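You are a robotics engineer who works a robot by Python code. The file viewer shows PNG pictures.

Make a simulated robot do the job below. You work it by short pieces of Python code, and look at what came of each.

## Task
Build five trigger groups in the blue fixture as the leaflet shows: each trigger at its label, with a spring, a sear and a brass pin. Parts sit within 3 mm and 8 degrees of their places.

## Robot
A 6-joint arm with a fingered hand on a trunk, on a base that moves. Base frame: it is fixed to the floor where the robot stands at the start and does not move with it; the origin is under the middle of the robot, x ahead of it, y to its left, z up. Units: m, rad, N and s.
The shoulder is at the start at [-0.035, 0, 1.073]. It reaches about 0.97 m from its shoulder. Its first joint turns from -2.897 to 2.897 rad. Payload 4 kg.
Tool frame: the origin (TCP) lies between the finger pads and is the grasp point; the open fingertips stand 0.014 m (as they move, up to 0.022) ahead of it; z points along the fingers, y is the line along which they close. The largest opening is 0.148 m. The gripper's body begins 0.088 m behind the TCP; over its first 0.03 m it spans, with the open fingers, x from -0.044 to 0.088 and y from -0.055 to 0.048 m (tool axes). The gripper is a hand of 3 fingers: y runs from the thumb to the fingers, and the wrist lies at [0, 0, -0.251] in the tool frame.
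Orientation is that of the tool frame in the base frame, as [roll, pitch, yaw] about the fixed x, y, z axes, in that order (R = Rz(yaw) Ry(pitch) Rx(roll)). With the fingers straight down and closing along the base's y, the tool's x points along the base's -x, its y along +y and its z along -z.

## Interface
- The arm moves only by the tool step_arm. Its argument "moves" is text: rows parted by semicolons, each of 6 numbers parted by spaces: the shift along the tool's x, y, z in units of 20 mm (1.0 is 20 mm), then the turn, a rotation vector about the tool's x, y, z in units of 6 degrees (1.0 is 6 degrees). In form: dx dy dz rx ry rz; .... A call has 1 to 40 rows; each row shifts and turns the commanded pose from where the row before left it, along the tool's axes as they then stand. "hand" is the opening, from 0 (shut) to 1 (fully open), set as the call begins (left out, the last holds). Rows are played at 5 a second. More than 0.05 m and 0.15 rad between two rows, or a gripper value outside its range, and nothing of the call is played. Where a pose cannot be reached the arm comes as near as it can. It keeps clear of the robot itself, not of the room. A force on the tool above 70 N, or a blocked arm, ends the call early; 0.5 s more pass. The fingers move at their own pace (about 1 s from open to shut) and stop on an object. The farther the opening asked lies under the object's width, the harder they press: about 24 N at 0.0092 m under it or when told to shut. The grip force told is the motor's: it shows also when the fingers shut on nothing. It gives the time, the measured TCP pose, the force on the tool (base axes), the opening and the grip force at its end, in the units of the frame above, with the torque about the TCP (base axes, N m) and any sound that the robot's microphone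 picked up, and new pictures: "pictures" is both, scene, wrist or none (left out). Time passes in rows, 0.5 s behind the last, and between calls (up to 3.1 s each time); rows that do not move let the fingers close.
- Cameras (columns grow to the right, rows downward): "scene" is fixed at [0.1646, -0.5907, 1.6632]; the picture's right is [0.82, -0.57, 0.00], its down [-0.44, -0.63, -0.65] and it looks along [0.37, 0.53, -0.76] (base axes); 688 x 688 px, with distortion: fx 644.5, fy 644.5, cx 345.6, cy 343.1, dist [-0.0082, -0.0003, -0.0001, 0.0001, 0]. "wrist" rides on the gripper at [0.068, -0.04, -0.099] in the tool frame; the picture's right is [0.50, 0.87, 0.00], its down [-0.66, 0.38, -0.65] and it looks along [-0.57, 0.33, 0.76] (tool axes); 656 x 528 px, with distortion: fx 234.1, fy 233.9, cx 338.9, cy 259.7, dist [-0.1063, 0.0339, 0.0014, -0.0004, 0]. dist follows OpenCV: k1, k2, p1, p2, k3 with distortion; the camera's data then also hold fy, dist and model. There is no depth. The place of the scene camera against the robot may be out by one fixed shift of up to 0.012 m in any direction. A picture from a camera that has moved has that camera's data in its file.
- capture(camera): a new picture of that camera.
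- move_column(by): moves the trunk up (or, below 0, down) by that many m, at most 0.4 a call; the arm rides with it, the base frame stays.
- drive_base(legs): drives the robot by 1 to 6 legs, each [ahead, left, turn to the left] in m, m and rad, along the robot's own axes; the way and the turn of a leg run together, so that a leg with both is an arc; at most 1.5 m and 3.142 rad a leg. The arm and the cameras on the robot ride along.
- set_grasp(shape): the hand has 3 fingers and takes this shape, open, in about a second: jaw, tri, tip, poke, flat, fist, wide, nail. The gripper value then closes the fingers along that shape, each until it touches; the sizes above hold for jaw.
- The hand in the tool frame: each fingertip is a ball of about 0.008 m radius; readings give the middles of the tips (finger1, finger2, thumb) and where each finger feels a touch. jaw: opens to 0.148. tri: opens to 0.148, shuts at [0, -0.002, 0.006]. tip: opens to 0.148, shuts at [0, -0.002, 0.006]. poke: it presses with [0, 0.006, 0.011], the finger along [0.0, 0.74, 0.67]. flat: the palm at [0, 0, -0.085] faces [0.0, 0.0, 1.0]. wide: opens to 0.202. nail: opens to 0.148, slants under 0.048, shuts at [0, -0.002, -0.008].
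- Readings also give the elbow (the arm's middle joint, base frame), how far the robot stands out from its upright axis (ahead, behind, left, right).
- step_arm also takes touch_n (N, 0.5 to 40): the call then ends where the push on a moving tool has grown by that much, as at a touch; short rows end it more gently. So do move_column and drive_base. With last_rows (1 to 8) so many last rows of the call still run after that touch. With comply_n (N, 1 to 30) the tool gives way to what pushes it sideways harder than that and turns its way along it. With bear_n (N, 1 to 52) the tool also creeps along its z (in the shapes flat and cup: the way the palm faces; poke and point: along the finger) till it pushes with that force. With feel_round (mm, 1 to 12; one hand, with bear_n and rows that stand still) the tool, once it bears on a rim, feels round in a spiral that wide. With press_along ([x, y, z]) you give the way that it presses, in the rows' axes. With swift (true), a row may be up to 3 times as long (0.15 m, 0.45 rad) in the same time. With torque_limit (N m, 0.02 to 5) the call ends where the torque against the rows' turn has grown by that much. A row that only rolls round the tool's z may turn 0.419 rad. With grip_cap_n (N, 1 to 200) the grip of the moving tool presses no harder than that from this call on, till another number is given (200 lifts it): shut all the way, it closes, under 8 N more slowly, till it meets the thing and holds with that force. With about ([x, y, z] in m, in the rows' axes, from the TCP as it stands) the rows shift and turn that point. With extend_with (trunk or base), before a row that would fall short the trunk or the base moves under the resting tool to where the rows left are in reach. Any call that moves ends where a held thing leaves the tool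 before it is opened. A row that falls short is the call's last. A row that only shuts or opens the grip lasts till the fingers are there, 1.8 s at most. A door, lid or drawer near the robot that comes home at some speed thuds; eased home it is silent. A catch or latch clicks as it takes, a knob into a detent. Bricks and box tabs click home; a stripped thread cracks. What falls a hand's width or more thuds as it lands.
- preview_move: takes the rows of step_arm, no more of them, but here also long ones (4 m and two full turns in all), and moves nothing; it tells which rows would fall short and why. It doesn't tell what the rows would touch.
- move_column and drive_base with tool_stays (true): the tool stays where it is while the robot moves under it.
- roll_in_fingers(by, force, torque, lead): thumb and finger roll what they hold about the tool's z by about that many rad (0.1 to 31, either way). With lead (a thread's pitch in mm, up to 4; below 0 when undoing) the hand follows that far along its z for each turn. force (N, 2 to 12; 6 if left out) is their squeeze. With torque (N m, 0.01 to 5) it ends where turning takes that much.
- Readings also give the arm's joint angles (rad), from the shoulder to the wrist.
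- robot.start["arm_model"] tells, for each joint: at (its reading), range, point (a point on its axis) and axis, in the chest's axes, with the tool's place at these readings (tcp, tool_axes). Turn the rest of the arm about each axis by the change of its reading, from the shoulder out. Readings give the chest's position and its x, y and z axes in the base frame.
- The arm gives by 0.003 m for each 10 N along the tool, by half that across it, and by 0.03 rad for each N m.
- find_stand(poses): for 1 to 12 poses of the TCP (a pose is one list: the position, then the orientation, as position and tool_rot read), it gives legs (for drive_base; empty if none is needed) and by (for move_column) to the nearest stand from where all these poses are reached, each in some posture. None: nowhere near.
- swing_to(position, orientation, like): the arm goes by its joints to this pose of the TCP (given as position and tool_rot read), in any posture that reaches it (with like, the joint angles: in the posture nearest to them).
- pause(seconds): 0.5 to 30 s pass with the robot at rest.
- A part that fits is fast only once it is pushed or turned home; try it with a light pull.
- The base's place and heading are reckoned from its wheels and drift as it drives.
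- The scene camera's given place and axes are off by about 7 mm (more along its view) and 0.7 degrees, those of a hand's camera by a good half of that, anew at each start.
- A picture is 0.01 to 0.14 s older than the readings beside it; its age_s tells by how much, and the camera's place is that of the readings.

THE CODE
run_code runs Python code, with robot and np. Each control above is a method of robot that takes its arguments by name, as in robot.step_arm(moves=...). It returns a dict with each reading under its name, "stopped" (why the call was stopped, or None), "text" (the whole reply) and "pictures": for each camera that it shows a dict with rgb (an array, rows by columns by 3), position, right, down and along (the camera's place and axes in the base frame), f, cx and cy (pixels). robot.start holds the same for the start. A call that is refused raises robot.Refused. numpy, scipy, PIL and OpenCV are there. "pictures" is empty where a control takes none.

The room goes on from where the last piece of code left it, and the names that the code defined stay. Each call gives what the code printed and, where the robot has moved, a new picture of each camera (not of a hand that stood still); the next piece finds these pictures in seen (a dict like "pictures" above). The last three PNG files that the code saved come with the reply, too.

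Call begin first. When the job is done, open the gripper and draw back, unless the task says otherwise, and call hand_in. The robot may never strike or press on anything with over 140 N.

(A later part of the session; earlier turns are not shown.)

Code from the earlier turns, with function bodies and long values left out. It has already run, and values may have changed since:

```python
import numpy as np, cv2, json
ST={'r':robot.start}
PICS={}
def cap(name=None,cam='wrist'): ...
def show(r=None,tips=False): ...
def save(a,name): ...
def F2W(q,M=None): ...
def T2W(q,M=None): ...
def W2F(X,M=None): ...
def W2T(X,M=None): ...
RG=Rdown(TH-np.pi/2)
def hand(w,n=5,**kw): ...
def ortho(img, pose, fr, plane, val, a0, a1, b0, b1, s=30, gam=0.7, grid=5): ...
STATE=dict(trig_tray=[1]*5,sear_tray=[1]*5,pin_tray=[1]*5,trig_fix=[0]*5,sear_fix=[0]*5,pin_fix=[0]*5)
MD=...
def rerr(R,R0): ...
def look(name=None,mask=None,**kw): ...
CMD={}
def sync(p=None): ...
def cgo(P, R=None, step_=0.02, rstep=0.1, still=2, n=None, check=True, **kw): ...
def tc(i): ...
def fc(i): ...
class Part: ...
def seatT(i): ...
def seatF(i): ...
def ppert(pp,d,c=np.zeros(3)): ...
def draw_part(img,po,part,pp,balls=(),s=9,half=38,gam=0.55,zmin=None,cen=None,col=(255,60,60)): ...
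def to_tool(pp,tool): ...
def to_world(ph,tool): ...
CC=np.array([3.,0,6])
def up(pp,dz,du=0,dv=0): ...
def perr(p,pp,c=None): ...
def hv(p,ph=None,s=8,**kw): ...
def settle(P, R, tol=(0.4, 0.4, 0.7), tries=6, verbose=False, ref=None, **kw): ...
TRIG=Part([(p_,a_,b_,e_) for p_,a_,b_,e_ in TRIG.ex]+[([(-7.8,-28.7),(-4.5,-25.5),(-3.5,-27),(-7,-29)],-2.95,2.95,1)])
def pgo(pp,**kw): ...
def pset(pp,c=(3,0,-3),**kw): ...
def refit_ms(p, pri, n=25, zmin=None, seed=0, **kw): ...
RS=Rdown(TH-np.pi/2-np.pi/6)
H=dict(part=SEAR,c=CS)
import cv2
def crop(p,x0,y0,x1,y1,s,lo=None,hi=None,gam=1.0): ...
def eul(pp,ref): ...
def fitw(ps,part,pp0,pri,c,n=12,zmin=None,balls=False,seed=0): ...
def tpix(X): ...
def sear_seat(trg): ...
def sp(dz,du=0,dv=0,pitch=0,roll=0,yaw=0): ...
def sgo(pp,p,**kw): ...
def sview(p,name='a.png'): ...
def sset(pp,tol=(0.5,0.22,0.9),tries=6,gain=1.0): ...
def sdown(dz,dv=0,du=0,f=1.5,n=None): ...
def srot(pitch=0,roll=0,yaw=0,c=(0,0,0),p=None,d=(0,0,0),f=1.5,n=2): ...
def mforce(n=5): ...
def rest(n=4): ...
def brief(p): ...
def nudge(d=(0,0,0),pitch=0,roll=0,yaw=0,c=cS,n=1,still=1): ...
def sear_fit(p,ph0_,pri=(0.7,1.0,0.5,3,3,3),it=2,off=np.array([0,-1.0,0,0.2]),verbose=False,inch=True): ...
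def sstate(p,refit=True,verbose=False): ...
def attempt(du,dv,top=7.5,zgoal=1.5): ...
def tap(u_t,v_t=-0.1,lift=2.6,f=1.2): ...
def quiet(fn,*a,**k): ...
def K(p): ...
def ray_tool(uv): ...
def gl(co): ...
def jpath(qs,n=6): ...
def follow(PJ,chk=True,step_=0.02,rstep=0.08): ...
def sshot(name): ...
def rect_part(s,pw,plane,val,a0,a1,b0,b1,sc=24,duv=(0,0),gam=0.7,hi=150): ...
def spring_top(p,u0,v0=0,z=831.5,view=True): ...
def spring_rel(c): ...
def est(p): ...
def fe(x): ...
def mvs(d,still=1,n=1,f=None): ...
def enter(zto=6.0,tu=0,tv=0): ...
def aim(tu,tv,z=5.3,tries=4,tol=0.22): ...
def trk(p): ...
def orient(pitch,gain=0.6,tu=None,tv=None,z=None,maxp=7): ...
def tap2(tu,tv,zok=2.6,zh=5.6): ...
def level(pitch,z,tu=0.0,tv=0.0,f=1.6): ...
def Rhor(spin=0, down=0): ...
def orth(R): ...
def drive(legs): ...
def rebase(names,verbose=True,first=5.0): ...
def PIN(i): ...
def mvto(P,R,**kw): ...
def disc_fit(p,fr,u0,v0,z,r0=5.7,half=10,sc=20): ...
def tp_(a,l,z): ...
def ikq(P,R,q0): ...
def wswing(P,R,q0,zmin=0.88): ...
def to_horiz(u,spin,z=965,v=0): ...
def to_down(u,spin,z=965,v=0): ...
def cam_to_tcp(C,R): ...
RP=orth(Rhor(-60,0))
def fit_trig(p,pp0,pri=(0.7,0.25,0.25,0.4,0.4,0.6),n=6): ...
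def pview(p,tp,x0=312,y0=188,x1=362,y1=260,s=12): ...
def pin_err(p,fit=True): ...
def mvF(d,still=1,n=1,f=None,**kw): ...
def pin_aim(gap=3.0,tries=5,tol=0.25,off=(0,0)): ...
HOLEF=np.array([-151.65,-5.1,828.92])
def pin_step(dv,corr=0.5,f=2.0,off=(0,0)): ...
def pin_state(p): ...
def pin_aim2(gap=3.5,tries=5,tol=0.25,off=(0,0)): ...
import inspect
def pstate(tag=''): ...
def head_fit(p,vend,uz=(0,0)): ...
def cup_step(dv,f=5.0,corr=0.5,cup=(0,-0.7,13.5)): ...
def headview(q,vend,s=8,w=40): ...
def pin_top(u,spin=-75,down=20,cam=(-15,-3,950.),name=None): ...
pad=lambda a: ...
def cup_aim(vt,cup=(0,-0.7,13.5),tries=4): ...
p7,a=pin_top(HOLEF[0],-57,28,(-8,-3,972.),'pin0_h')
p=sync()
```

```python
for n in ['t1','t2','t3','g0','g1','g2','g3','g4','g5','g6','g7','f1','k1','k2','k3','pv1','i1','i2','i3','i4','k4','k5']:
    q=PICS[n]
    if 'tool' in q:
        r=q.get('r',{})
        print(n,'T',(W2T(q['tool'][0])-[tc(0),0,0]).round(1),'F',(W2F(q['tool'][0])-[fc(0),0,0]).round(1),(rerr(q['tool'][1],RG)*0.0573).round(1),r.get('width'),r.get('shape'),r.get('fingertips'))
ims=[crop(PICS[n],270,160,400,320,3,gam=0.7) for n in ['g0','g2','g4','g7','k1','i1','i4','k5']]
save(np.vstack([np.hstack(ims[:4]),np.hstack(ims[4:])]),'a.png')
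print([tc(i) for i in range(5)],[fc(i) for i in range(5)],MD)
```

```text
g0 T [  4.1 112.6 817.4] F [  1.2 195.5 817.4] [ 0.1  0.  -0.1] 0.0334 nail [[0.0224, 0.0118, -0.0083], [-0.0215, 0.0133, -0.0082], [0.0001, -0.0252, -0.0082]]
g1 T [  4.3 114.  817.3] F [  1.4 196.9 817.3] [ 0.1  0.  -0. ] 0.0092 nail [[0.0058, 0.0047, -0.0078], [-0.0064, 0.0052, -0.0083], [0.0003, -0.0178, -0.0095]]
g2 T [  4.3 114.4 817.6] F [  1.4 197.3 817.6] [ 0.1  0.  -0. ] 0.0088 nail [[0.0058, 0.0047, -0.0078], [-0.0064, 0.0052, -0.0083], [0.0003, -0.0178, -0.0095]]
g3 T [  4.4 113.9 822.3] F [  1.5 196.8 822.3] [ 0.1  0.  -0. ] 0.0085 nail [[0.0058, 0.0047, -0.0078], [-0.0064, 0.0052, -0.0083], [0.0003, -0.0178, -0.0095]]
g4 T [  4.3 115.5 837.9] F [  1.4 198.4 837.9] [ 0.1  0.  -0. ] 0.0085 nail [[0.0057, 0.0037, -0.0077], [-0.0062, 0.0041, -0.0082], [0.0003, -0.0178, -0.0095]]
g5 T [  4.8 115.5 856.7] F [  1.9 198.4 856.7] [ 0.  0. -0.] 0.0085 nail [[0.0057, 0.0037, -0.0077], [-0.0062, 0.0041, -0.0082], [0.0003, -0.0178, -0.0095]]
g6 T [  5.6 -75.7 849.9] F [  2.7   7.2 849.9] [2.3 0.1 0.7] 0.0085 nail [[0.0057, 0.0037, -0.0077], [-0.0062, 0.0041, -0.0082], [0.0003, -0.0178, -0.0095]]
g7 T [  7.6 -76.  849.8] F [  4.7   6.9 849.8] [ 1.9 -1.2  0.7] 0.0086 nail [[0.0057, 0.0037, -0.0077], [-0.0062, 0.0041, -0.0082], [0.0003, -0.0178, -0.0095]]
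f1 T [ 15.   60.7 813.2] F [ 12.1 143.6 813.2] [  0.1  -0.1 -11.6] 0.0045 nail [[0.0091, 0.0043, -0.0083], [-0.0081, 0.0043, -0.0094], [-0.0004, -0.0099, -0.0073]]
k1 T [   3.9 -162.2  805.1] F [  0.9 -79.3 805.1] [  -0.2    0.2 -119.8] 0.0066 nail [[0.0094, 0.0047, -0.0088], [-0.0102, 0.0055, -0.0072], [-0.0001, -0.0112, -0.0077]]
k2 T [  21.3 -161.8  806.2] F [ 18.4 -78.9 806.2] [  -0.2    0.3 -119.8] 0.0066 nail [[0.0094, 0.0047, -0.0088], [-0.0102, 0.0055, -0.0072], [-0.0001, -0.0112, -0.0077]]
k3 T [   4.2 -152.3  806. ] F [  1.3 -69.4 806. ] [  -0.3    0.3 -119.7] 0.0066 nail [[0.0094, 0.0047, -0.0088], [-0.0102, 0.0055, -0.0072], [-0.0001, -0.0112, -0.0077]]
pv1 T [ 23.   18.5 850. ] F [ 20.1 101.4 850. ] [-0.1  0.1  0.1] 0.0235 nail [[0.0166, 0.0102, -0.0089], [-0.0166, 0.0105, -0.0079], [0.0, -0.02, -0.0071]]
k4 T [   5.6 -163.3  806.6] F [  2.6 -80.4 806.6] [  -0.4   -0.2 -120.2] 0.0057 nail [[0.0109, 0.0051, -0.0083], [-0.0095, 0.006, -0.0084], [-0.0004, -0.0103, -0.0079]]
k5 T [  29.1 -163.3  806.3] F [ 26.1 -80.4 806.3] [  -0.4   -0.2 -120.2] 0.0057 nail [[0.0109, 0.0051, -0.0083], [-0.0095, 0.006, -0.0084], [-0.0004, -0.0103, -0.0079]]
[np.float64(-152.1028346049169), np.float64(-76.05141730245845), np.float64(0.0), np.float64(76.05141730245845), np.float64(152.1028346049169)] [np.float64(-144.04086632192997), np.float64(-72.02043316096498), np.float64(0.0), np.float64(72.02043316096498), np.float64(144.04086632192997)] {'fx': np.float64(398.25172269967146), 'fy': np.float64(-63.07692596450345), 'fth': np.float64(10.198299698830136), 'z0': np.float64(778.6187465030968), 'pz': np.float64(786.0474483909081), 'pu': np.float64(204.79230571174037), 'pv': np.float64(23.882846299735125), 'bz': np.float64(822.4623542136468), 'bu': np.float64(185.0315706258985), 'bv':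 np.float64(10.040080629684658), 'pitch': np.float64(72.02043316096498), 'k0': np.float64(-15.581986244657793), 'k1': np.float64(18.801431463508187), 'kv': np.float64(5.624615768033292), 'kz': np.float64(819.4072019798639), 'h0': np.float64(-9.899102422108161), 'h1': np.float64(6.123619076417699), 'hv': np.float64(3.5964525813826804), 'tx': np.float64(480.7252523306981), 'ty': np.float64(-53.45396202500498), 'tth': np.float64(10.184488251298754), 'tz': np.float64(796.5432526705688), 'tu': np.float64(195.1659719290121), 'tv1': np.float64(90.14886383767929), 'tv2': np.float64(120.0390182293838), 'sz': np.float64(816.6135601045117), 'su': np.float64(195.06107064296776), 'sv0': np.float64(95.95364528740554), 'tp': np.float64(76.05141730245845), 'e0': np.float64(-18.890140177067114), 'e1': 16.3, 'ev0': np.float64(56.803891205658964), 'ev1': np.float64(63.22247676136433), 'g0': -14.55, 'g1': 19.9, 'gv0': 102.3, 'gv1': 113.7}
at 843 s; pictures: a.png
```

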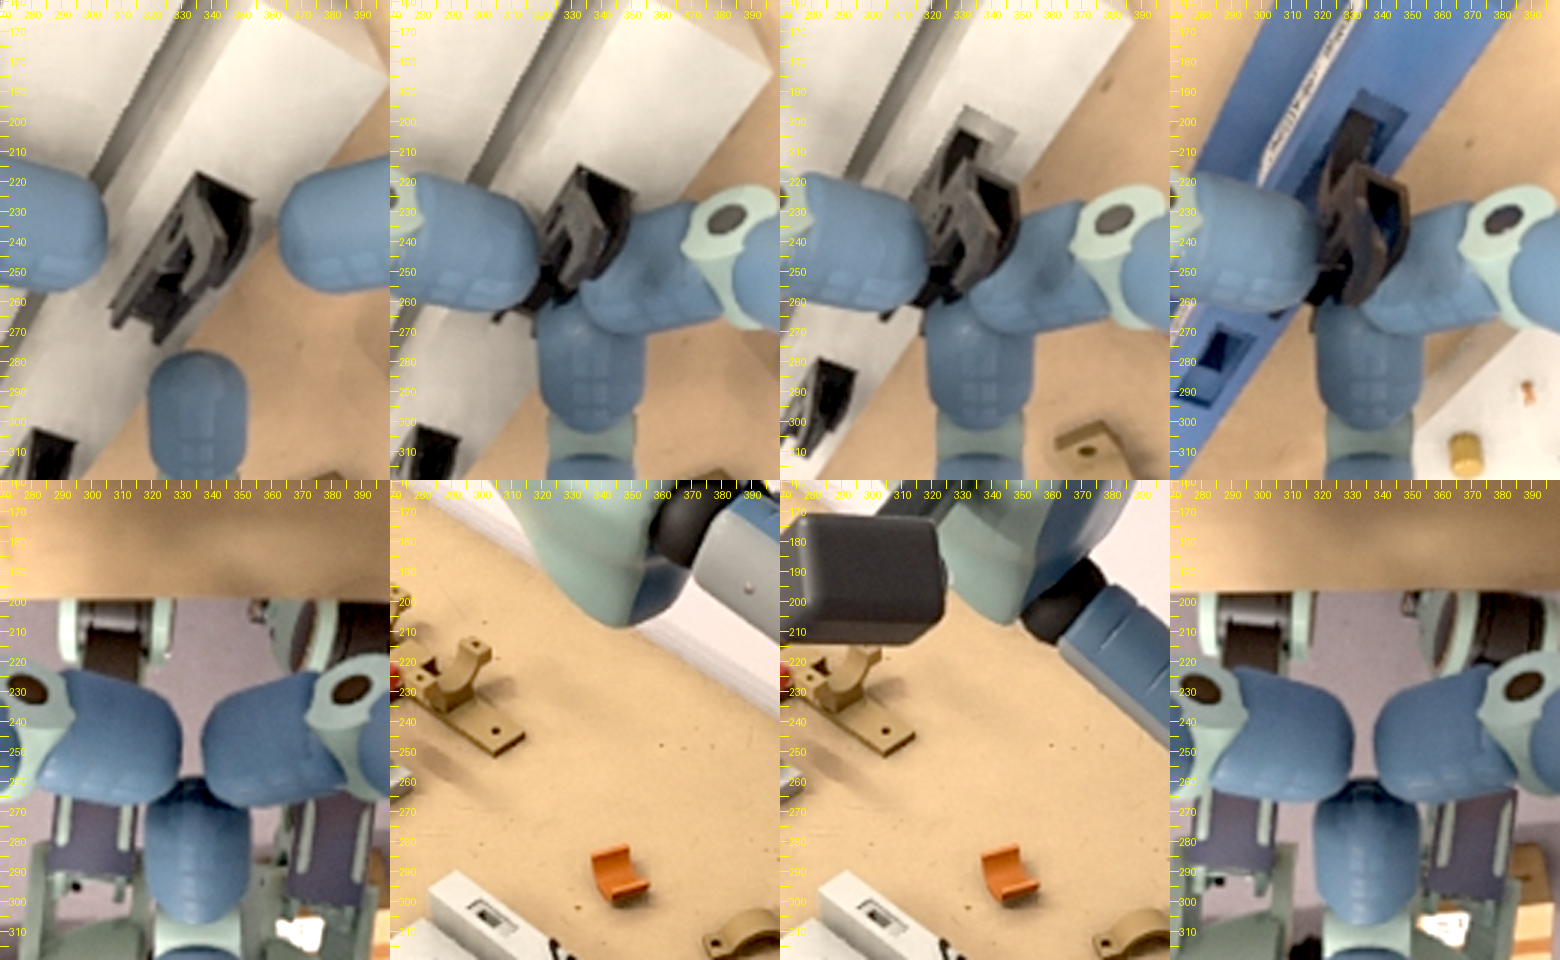

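```python
r=robot.set_grasp(shape='nail'); ST['r']=r
def trig_hover(i):
    cgo(T2W((tc(i)+4.0,105,885)),RG,still=0,hand=0.23)
    p,e=settle(T2W((tc(i)+4.0,113.0,853)),RG,tol=(0.8,0.8,1.2))
    tp,inf=fitw([p],TRIG,seatT(i),(0.7,0.3,0.2,0.3,0.3,0.5),CC,n=5,zmin=0.5)
    print('hover',e.round(2),'trigger',(W2T(tp[1])-[tc(i),108,MD['sz']]).round(2),eul(tp,seatT(i)).round(1),inf)
    return p,tp
p,tp=trig_hover(1)
save(draw_part(p['rgb'],p['pose'],TRIG,tp,(),s=10,half=40,zmin=0.5),'a.png')
```

```text
hover [-0.1   0.79  0.06] trigger [-0.12  0.11 -0.34] [-0.4  0.2  0.1] {'d': array([-0.25,  0.26,  0.01, -0.07,  0.03, -0.14]), 'sd': array([0.18, 0.1 , 0.19, 0.28, 0.28, 0.35]), 'sc': 227.5, 'n': 439, 'inl': 0.67}
at 848 s; pictures: scene, wrist, a.png
```

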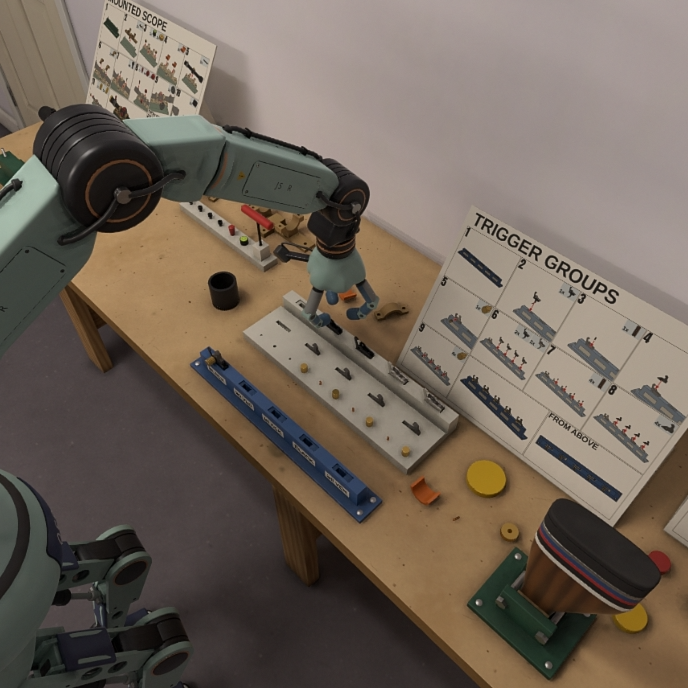

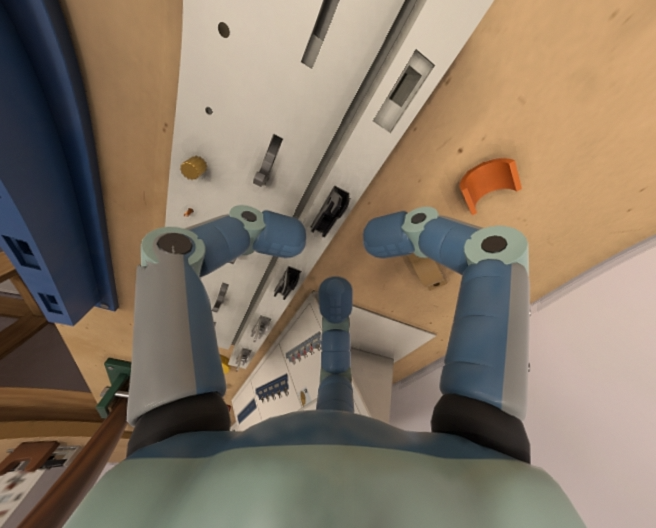

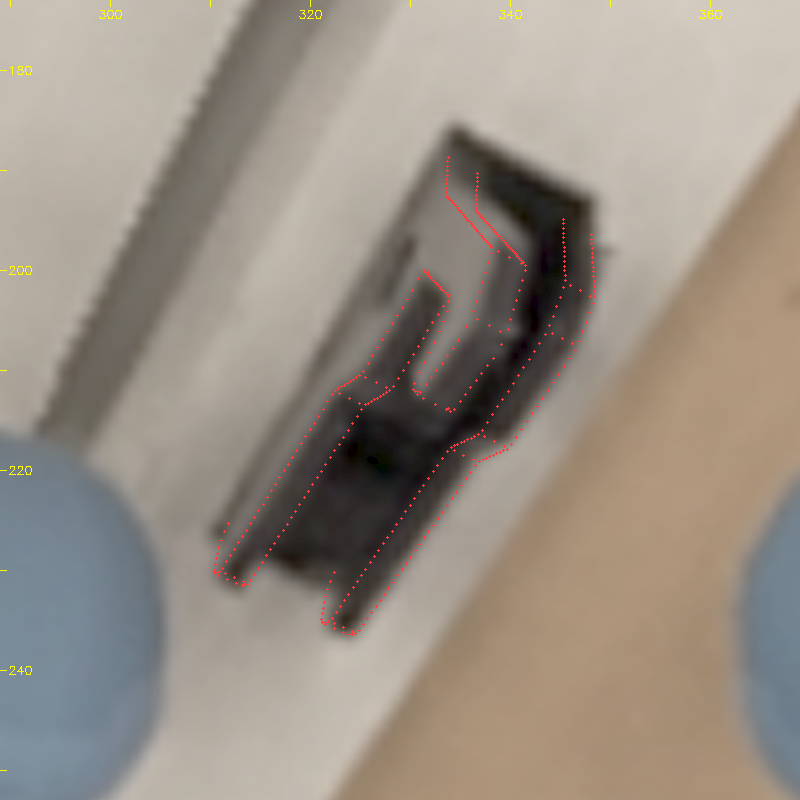

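```python
def tstate(i,tag=''):
    fo=rest(3); p=look()
    print(tag,'TCP T',(W2T(p['tool'][0])-[tc(i),0,0]).round(2),'F',fo,'w',ST['r']['width'],'tips',ST['r']['fingertips'])
    return p,fo
def trig_grip(i):
    p,e=settle(T2W((tc(i)+4.0,113.3,821)),RG,tol=(0.6,0.6,0.8),step_=0.012)
    for k in range(5):
        z=W2T(look()['tool'][0])[2]
        if z<817.9: break
        ok=mvF((0,0,-min(1.6,z-817.3)),n=2,still=2,f=1.5)
        if not ok: break
    p,fo=tstate(i,'down')
    hand(0.11,3,grip_cap_n=6)
    hand(0.0,3,grip_cap_n=6)
    p,fo=tstate(i,'shut')
    for k in range(4):
        if abs(fo[1])<0.8 and abs(fo[0])<0.8: break
        mvF(np.clip([fo[0]*0.2,fo[1]*0.3,0],-1,1),still=1); p,fo=tstate(i,'ease')
    return p
p=trig_grip(1); PICS['tg1']=p
save(np.hstack([crop(PICS['g2'],270,160,400,320,5,gam=0.7),crop(p,270,160,400,320,5,gam=0.7)]),'a.png')
```

```text
down TCP T [  3.39 114.15 817.73] F [0.03 0.24 0.06] w 0.0344 tips [[0.0216, 0.0124, -0.0077], [-0.0221, 0.0125, -0.0074], [-0.0001, -0.0251, -0.0089]]
shut TCP T [  3.39 114.09 818.52] F [0.32 0.07 1.83] w 0.013 tips [[0.0091, 0.0057, -0.0098], [-0.0096, 0.007, -0.0096], [0.0, -0.017, -0.0081]]
at 856 s; pictures: scene, wrist, a.png
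```

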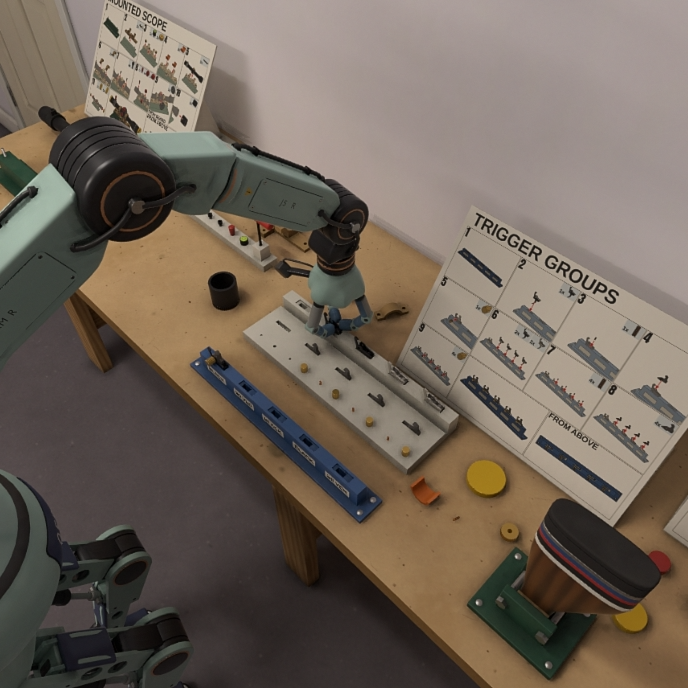

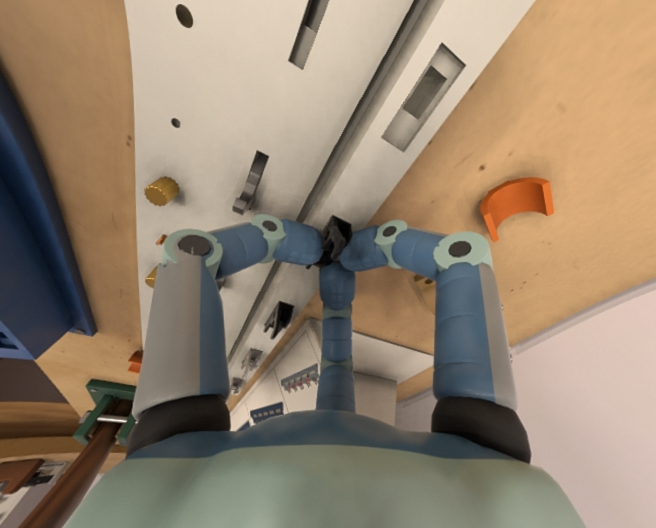

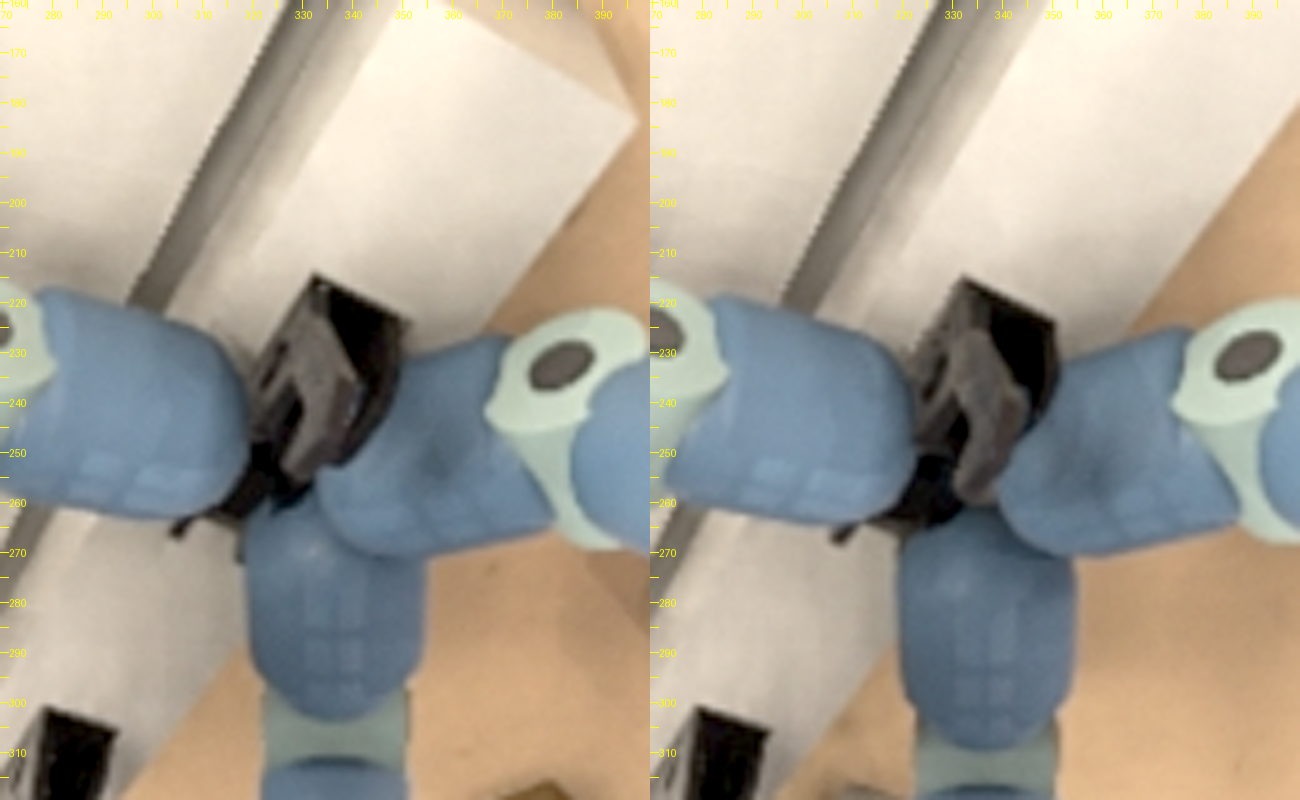

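```python
hand(0.0,5,grip_cap_n=6); p,fo=tstate(1,'wait'); print(ST['r']['gripper_force'],ST['r'].get('touch'))
H.update(part=TRIG,c=CC,ph=to_tool(seatT(1),p['tool']))
ph,inf=refit_ms(p,(1,1,1,3,3,2),n=12,zmin=0.5); print(inf)
save(np.hstack([crop(p,290,200,370,280,9,gam=0.7),hv(p,ph,s=9,half=40,zmin=0.5)]),'a.png')
```

```text
wait TCP T [  3.5  114.17 818.3 ] F [0.7  0.38 1.46] w 0.0135 tips [[0.0083, 0.0059, -0.0094], [-0.0082, 0.0057, -0.0104], [0.0006, -0.0159, -0.0091]]
5.5 [[0.0084, 0.0005, -0.007], [-0.0059, 0.0001, -0.0045], [-0.0004, -0.0106, -0.0077]]
{'d': array([-0.62,  0.37, -0.29,  2.08, -0.71, -0.82]), 'sd': array([0.51, 0.32, 0.74, 0.78, 0.69, 0.83]), 'sc': np.float64(99.44591837404094), 'n': 275, 'inl': 0.49}
at 858 s; pictures: scene, wrist, a.png
```

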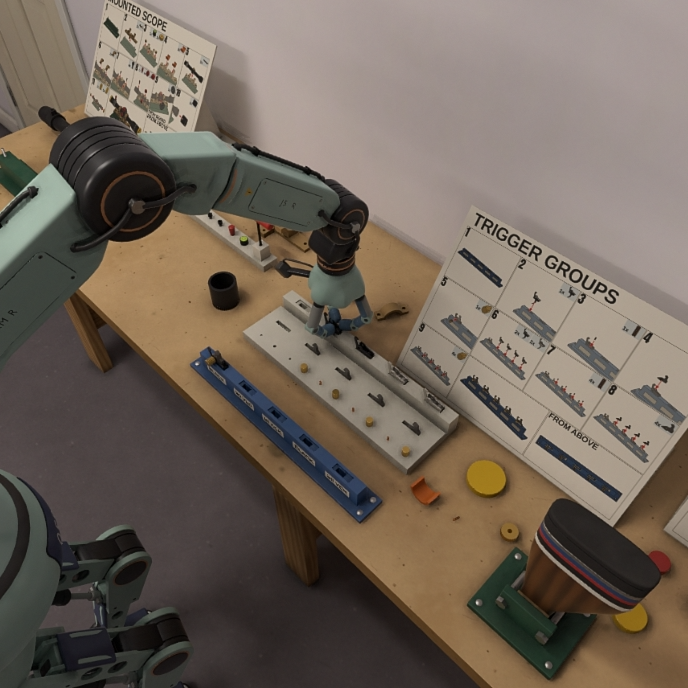

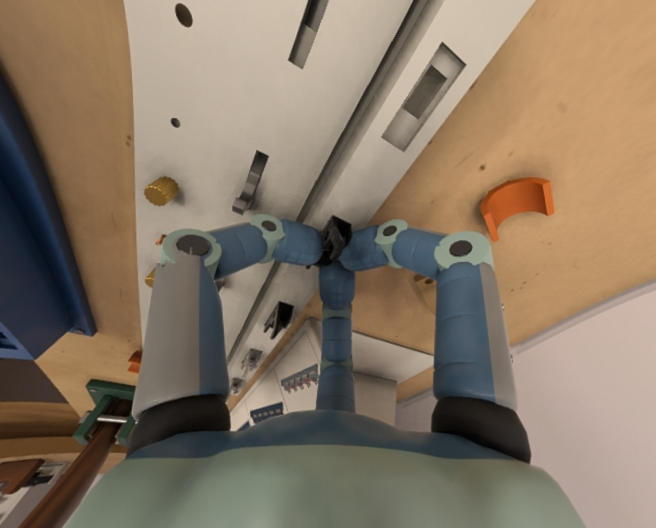

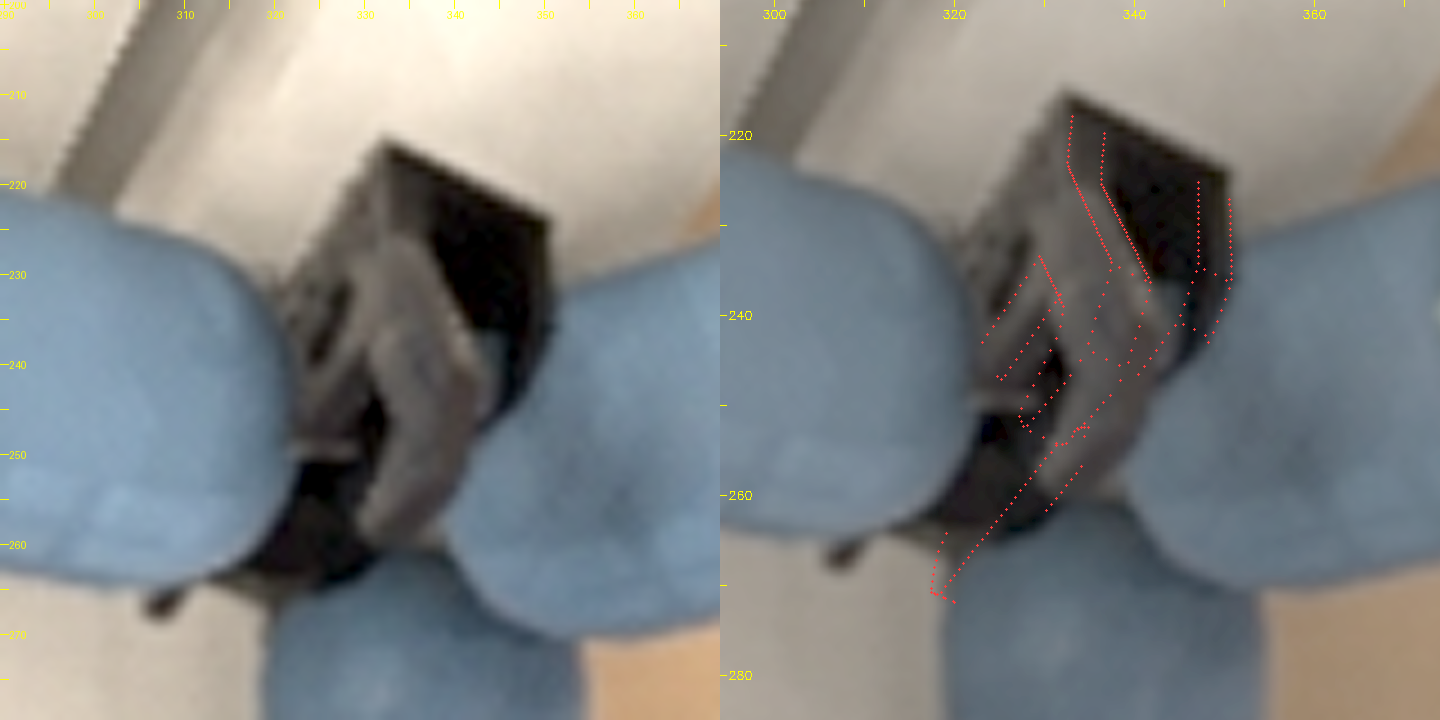

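```python
res=[]
for pit in (0,4,8):
  for rol in (-4,0):
    H['ph']=ppert(to_tool(seatT(1),p['tool']),np.array([0,0,pit*0.3,rol,pit,0.]),CC)
    ph,inf=refit_ms(p,(1,0.7,1,2,2,1.5),n=5,zmin=0.5); w=to_world(ph,p['tool'])
    print(pit,rol,round(inf['sc'],1),inf['inl'],(W2T(w[1])-[tc(1),108,MD['sz']]).round(2),eul(w,seatT(1)).round(1)); res.append((inf['sc'],ph))
ph=max(res,key=lambda x:x[0])[1]
save(np.hstack([crop(p,290,200,370,280,9,gam=0.7),hv(p,ph,s=9,half=40,zmin=0.5)]),'a.png')
```

```text
0 -4 85.4 0.47 [-0.72  0.34  0.07] [-0.3 -1.2 -4.2]
0 0 87.0 0.45 [-0.86  0.39 -0.18] [-0.6  0.2  0.6]
4 -4 72.9 0.38 [-1.36  0.32  1.42] [-0.7  2.9 -4.9]
4 0 86.0 0.49 [-1.01  0.46  1.32] [-0.7  3.7 -1.2]
8 -4 57.5 0.41 [-0.46 -1.06  2.51] [ 0.4  7.7 -3.4]
8 0 72.4 0.41 [ 0.51 -0.56  2.54] [2.8 8.2 1.7]
at 858 s; pictures: a.png
```

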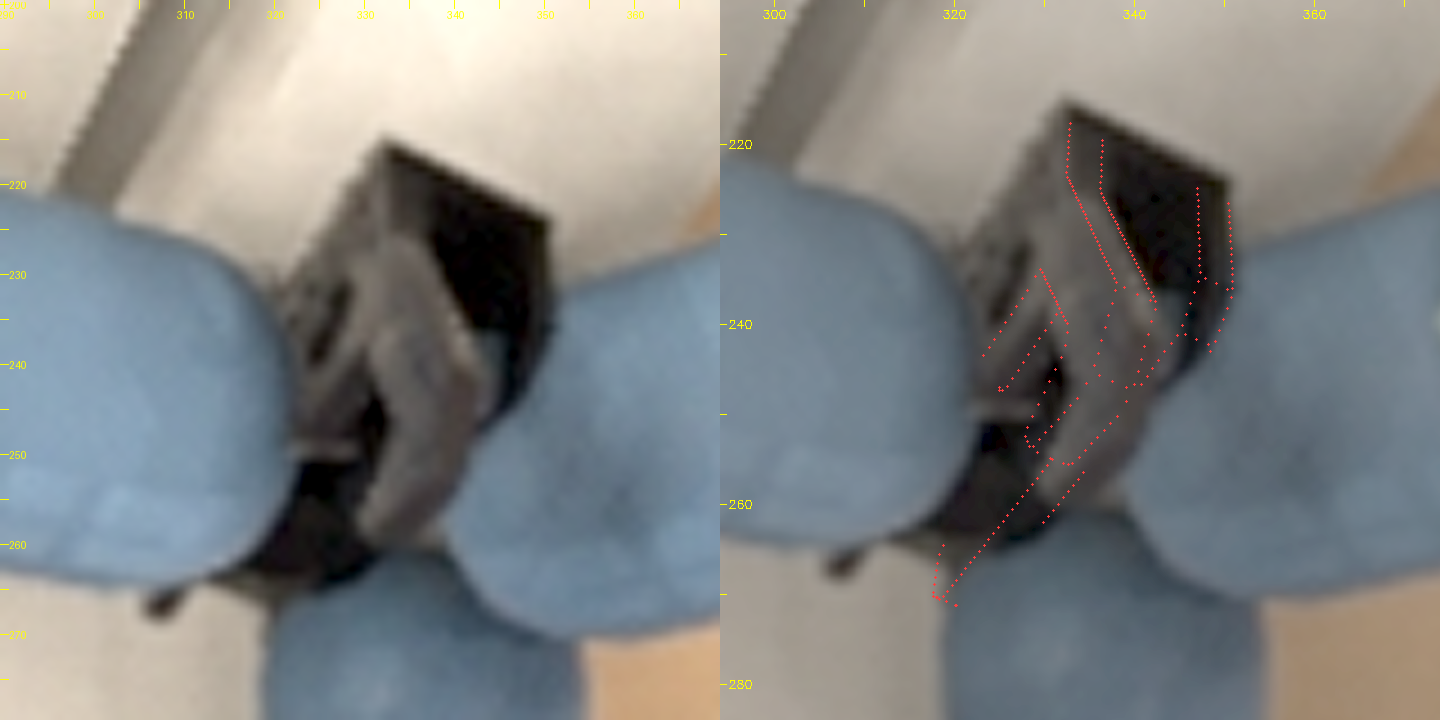

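```python
q=PICS['g0']
a=draw_part(q['rgb'],q['pose'],TRIG,seatT(0),(),s=8,half=40,zmin=0.5,cen=(330,242))
b=draw_part(p['rgb'],p['pose'],TRIG,seatT(1),(),s=8,half=40,zmin=0.5,cen=(330,242))
q=PICS['g2']
c=draw_part(q['rgb'],q['pose'],TRIG,seatT(0),(),s=8,half=40,zmin=0.5,cen=(330,242))
save(np.hstack([a,b,c]),'a.png')
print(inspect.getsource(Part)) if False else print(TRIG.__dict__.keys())
```

```text
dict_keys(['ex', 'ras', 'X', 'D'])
at 858 s; pictures: a.png
```

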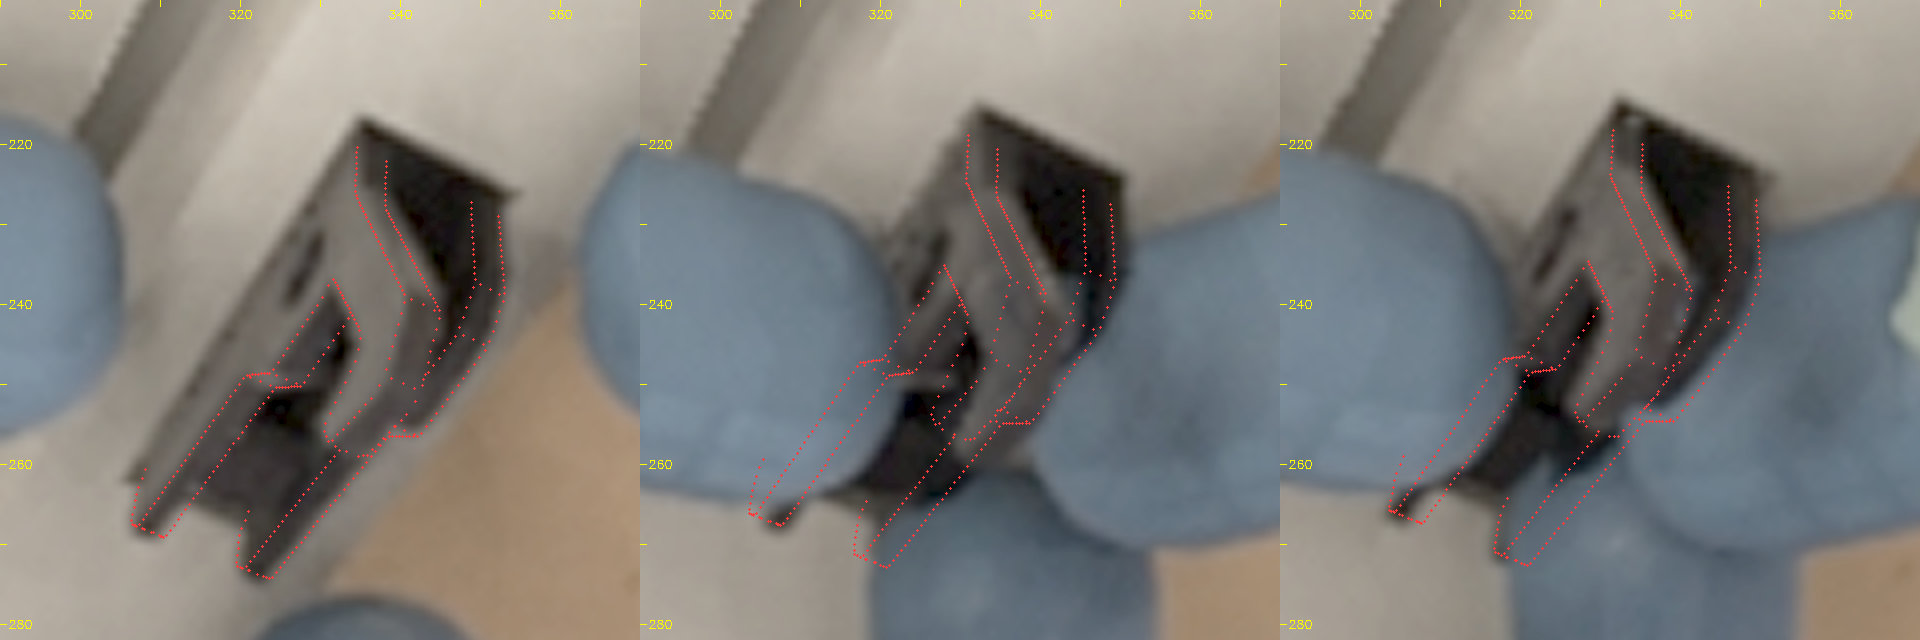

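```python
def trig_lift(i):
    for dz in (3,4,6,8,8,10):
        ok=mvF((0,0,dz),n=max(2,int(dz/2.5)),still=1,f=4)
        fo=rest(2)
        print(ok,dz,fo,ST['r']['width'],end=' | ')
        if abs(fo[0])>0.6 or abs(fo[1])>0.6: mvF(np.clip([fo[0]*0.3,fo[1]*0.3,0],-0.8,0.8),still=1)
    p,fo=tstate(i,'\nlifted'); return p
p=trig_lift(1); PICS['tg1b']=p
save(np.hstack([crop(PICS['g5'],290,180,370,280,8,gam=0.6),crop(p,290,180,370,280,8,gam=0.6)]),'a.png')
```

```text
True 3 [ 0.25  0.04 -0.43] 0.0133 | True 4 [ 0.13  0.17 -0.38] 0.0133 | True 6 [ 0.63  0.31 -0.08] 0.0133 | True 8 [ 0.32  0.22 -0.13] 0.0133 | True 8 [ 0.07 -0.02 -0.35] 0.0136 | True 10 [-0.24 -0.21 -0.51] 0.0136 | 
lifted TCP T [  3.38 113.97 857.07] F [-0.07  0.05 -0.48] w 0.0136 tips [[0.0087, 0.0058, -0.0097], [-0.0087, 0.0062, -0.0077], [0.0006, -0.0159, -0.0091]]
at 869 s; pictures: scene, wrist, a.png
```

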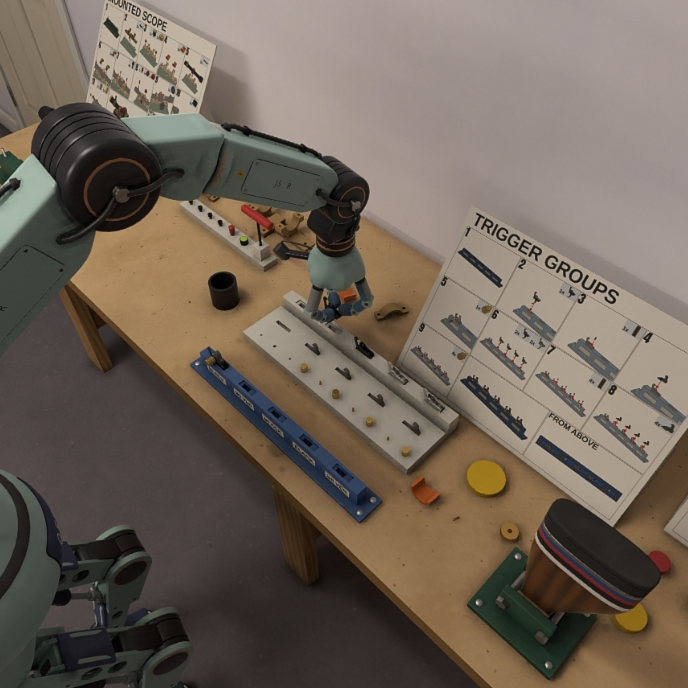

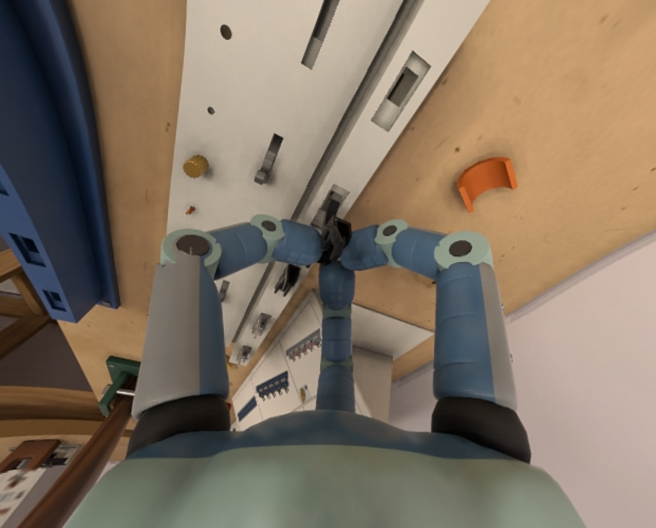

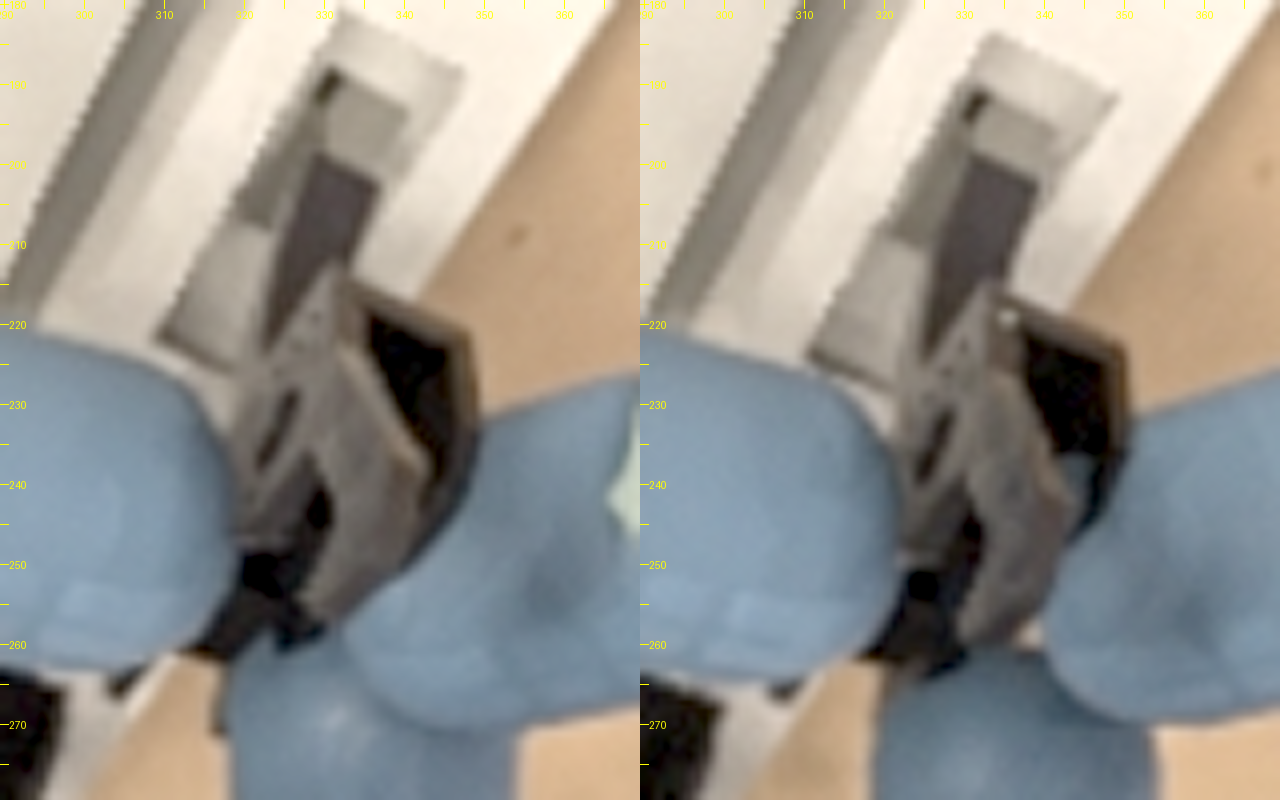

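```python
STATE['trig_tray'][1]=0
ph00=to_tool(seatT(1),PICS['tg1']['tool'])
cgo(T2W((tc(1)+30,80,885)),RG,still=2); p=look('tg1c')
def trig_fit(p,ph00,starts=((0,0),(3,0),(0,-3),(3,-3),(5,-3),(-2,2))):
    res=[]
    for pit,rol in starts:
        H['ph']=ppert(ph00,np.array([0,0,0,rol,pit,0.]),CC)
        ph,inf=refit_ms(p,(1,0.8,1,2.5,2.5,1.5),n=5); 
        d=ph00[0].T@((ph[0]@CC/1000+ph[1])-(ph00[0]@CC/1000+ph00[1]))*1000
        print(pit,rol,round(inf['sc'],1),inf['inl'],d.round(2),eul(ph,ph00).round(1)); res.append((inf['sc'],ph))
    H['ph']=max(res,key=lambda x:x[0])[1]; return H['ph']
ph=trig_fit(p,ph00)
save(np.hstack([crop(p,290,190,370,270,9,gam=0.6),hv(p,ph,s=9,half=40,cen=(330,230))]),'a.png')
```

```text
0 0 141.2 0.47 [-1.2   0.14 -0.47] [-0.1  0.9  1.4]
3 0 124.4 0.44 [-0.28 -0.61 -0.28] [ 0.7  3.1 -0.5]
0 -3 145.6 0.49 [-0.61  0.82  0.37] [ 0.1  0.7 -2.8]
3 -3 146.7 0.46 [-0.58  0.64  0.13] [-0.5  3.  -3.2]
5 -3 145.7 0.49 [-0.56  0.63  0.15] [-0.6  3.1 -3.2]
-2 2 131.4 0.48 [-0.41  0.85 -0.23] [ 1.  -2.   2.8]
at 870 s; pictures: scene, wrist, a.png
```

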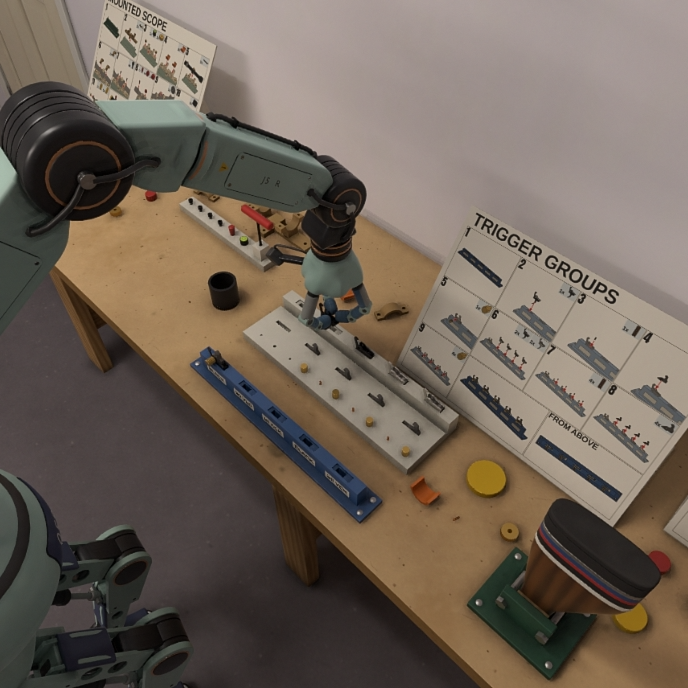

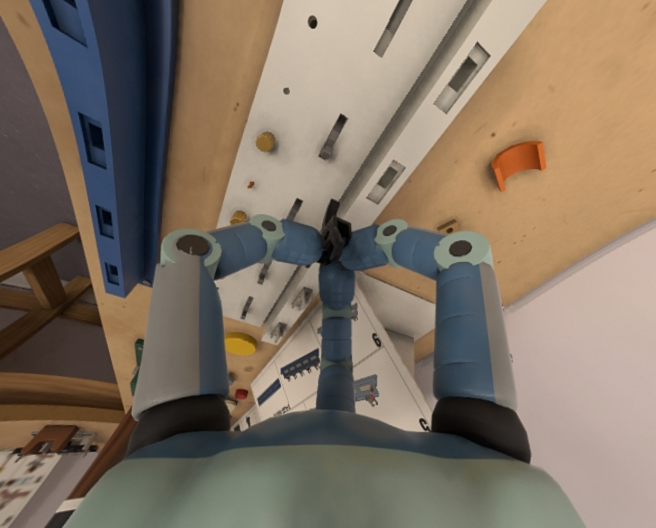

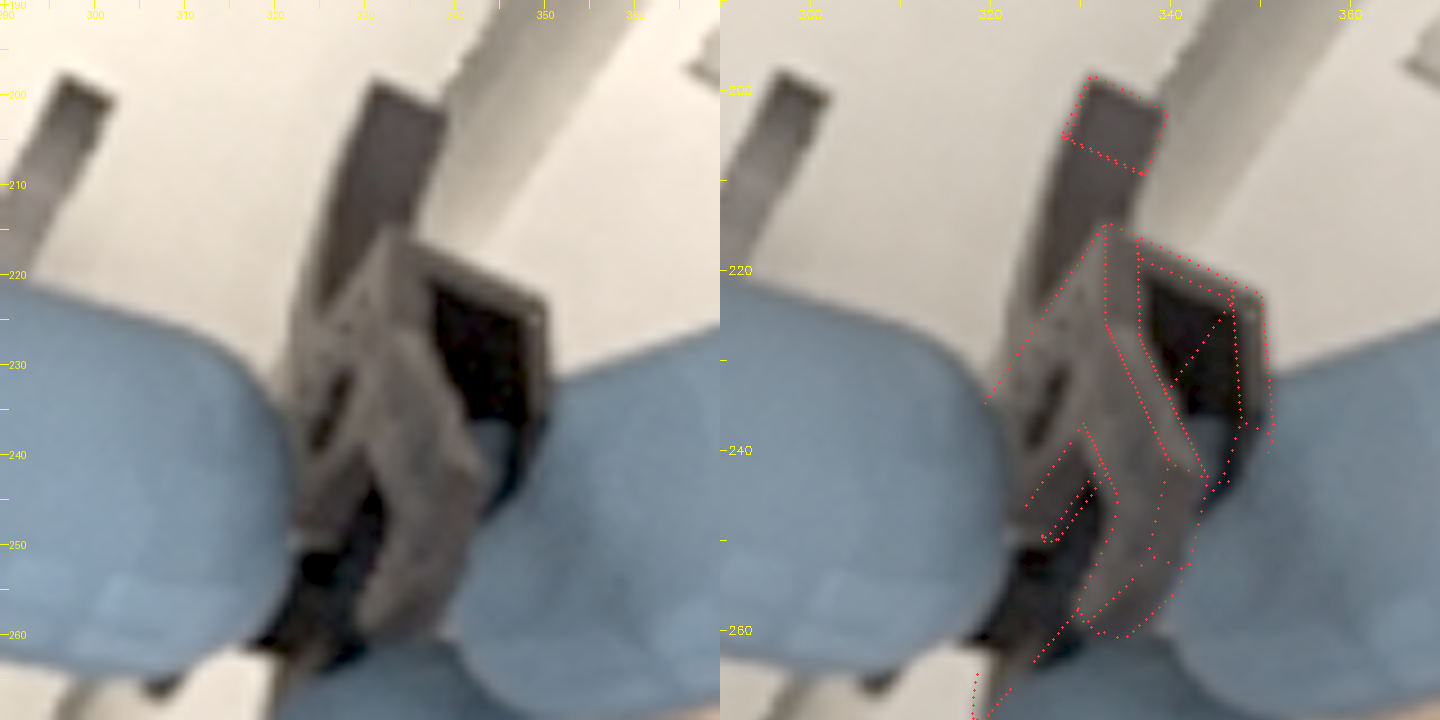

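```python
X=TRIG.X; print(X[X[:,2]<-20].min(0),X[X[:,2]<-20].max(0)); 
for e_ in TRIG.ex: print(np.array(e_[0]).round(1).tolist() if hasattr(e_[0],'__len__') else e_[0], e_[1:])
BL=np.array([-7.,0,-28.])
seat=seatF(2); H['i']=2; H['seat']=seat
pgo(up(seat,58,2,0),still=0)
p,e=pset(up(seat,31,2,0.3),c=BL,tol=(0.6,0.4,0.8)); print(e.round(2),perr(p,seat,BL))
def bview(p,j,s=14):
    a=ortho(p['rgb'],p['pose'],F2W,'z',819.4,fc(j)-22,fc(j)+20,-12,12,s,0.55)
    for v in (-3.6,3.6): cv2.line(a,(int((22-9.9)*s),int((12-v)*s)),(int((22+6.1)*s),int((12-v)*s)),(255,0,0),1)
    cv2.line(a,(int((22-9.9)*s),int((12-3.6)*s)),(int((22-9.9)*s),int((12+3.6)*s)),(255,0,0),1)
    return a
save(np.vstack([bview(p,2,20)]),'a.png'); save(hv(p,s=9,half=45,cen=(330,225)),'b.png')
```

```text
[ -7.8   -2.95 -29.  ] [ -3.5    2.95 -25.5 ]
[[-13.2, -3.0], [-13.1, 6.2], [-18.8, 23.2], [-16.7, 27.3], [-15.6, 27.7], [-10.9, 26.6], [-10.1, 24.6], [-13.8, 22.5], [-14.1, 20.8], [-10.6, 11.6], [-9.6, 12.0], [-2.9, 12.0], [1.0, 8.0], [17.6, 6.5], [19.1, 4.8], [18.9, 1.6], [16.0, -1.0], [8.0, -3.0]] (-5.1, -3.05, 1)
[[-13.2, -3.0], [-13.1, 9.5], [-11.0, 12.0], [-2.9, 12.0], [1.0, 8.0], [17.6, 6.5], [19.1, 4.8], [18.9, 1.6], [16.0, -1.0], [8.0, -3.0]] (3.05, 5.1, 1)
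[[-13.2, -3.0], [-13.2, -1.0], [8.0, -1.0], [8.0, -3.0]] (-3.1, 3.1, 1)
[[-7.8, -28.7], [-4.5, -25.5], [-3.5, -27.0], [-7.0, -29.0]] (-2.95, 2.95, 1)
[0.12 0.3  0.43] (array([ 2.12,  0.6 , 31.43]), array([ 0. , -0.1,  0. ]))
at 874 s; pictures: scene, wrist, a.png, b.png
```

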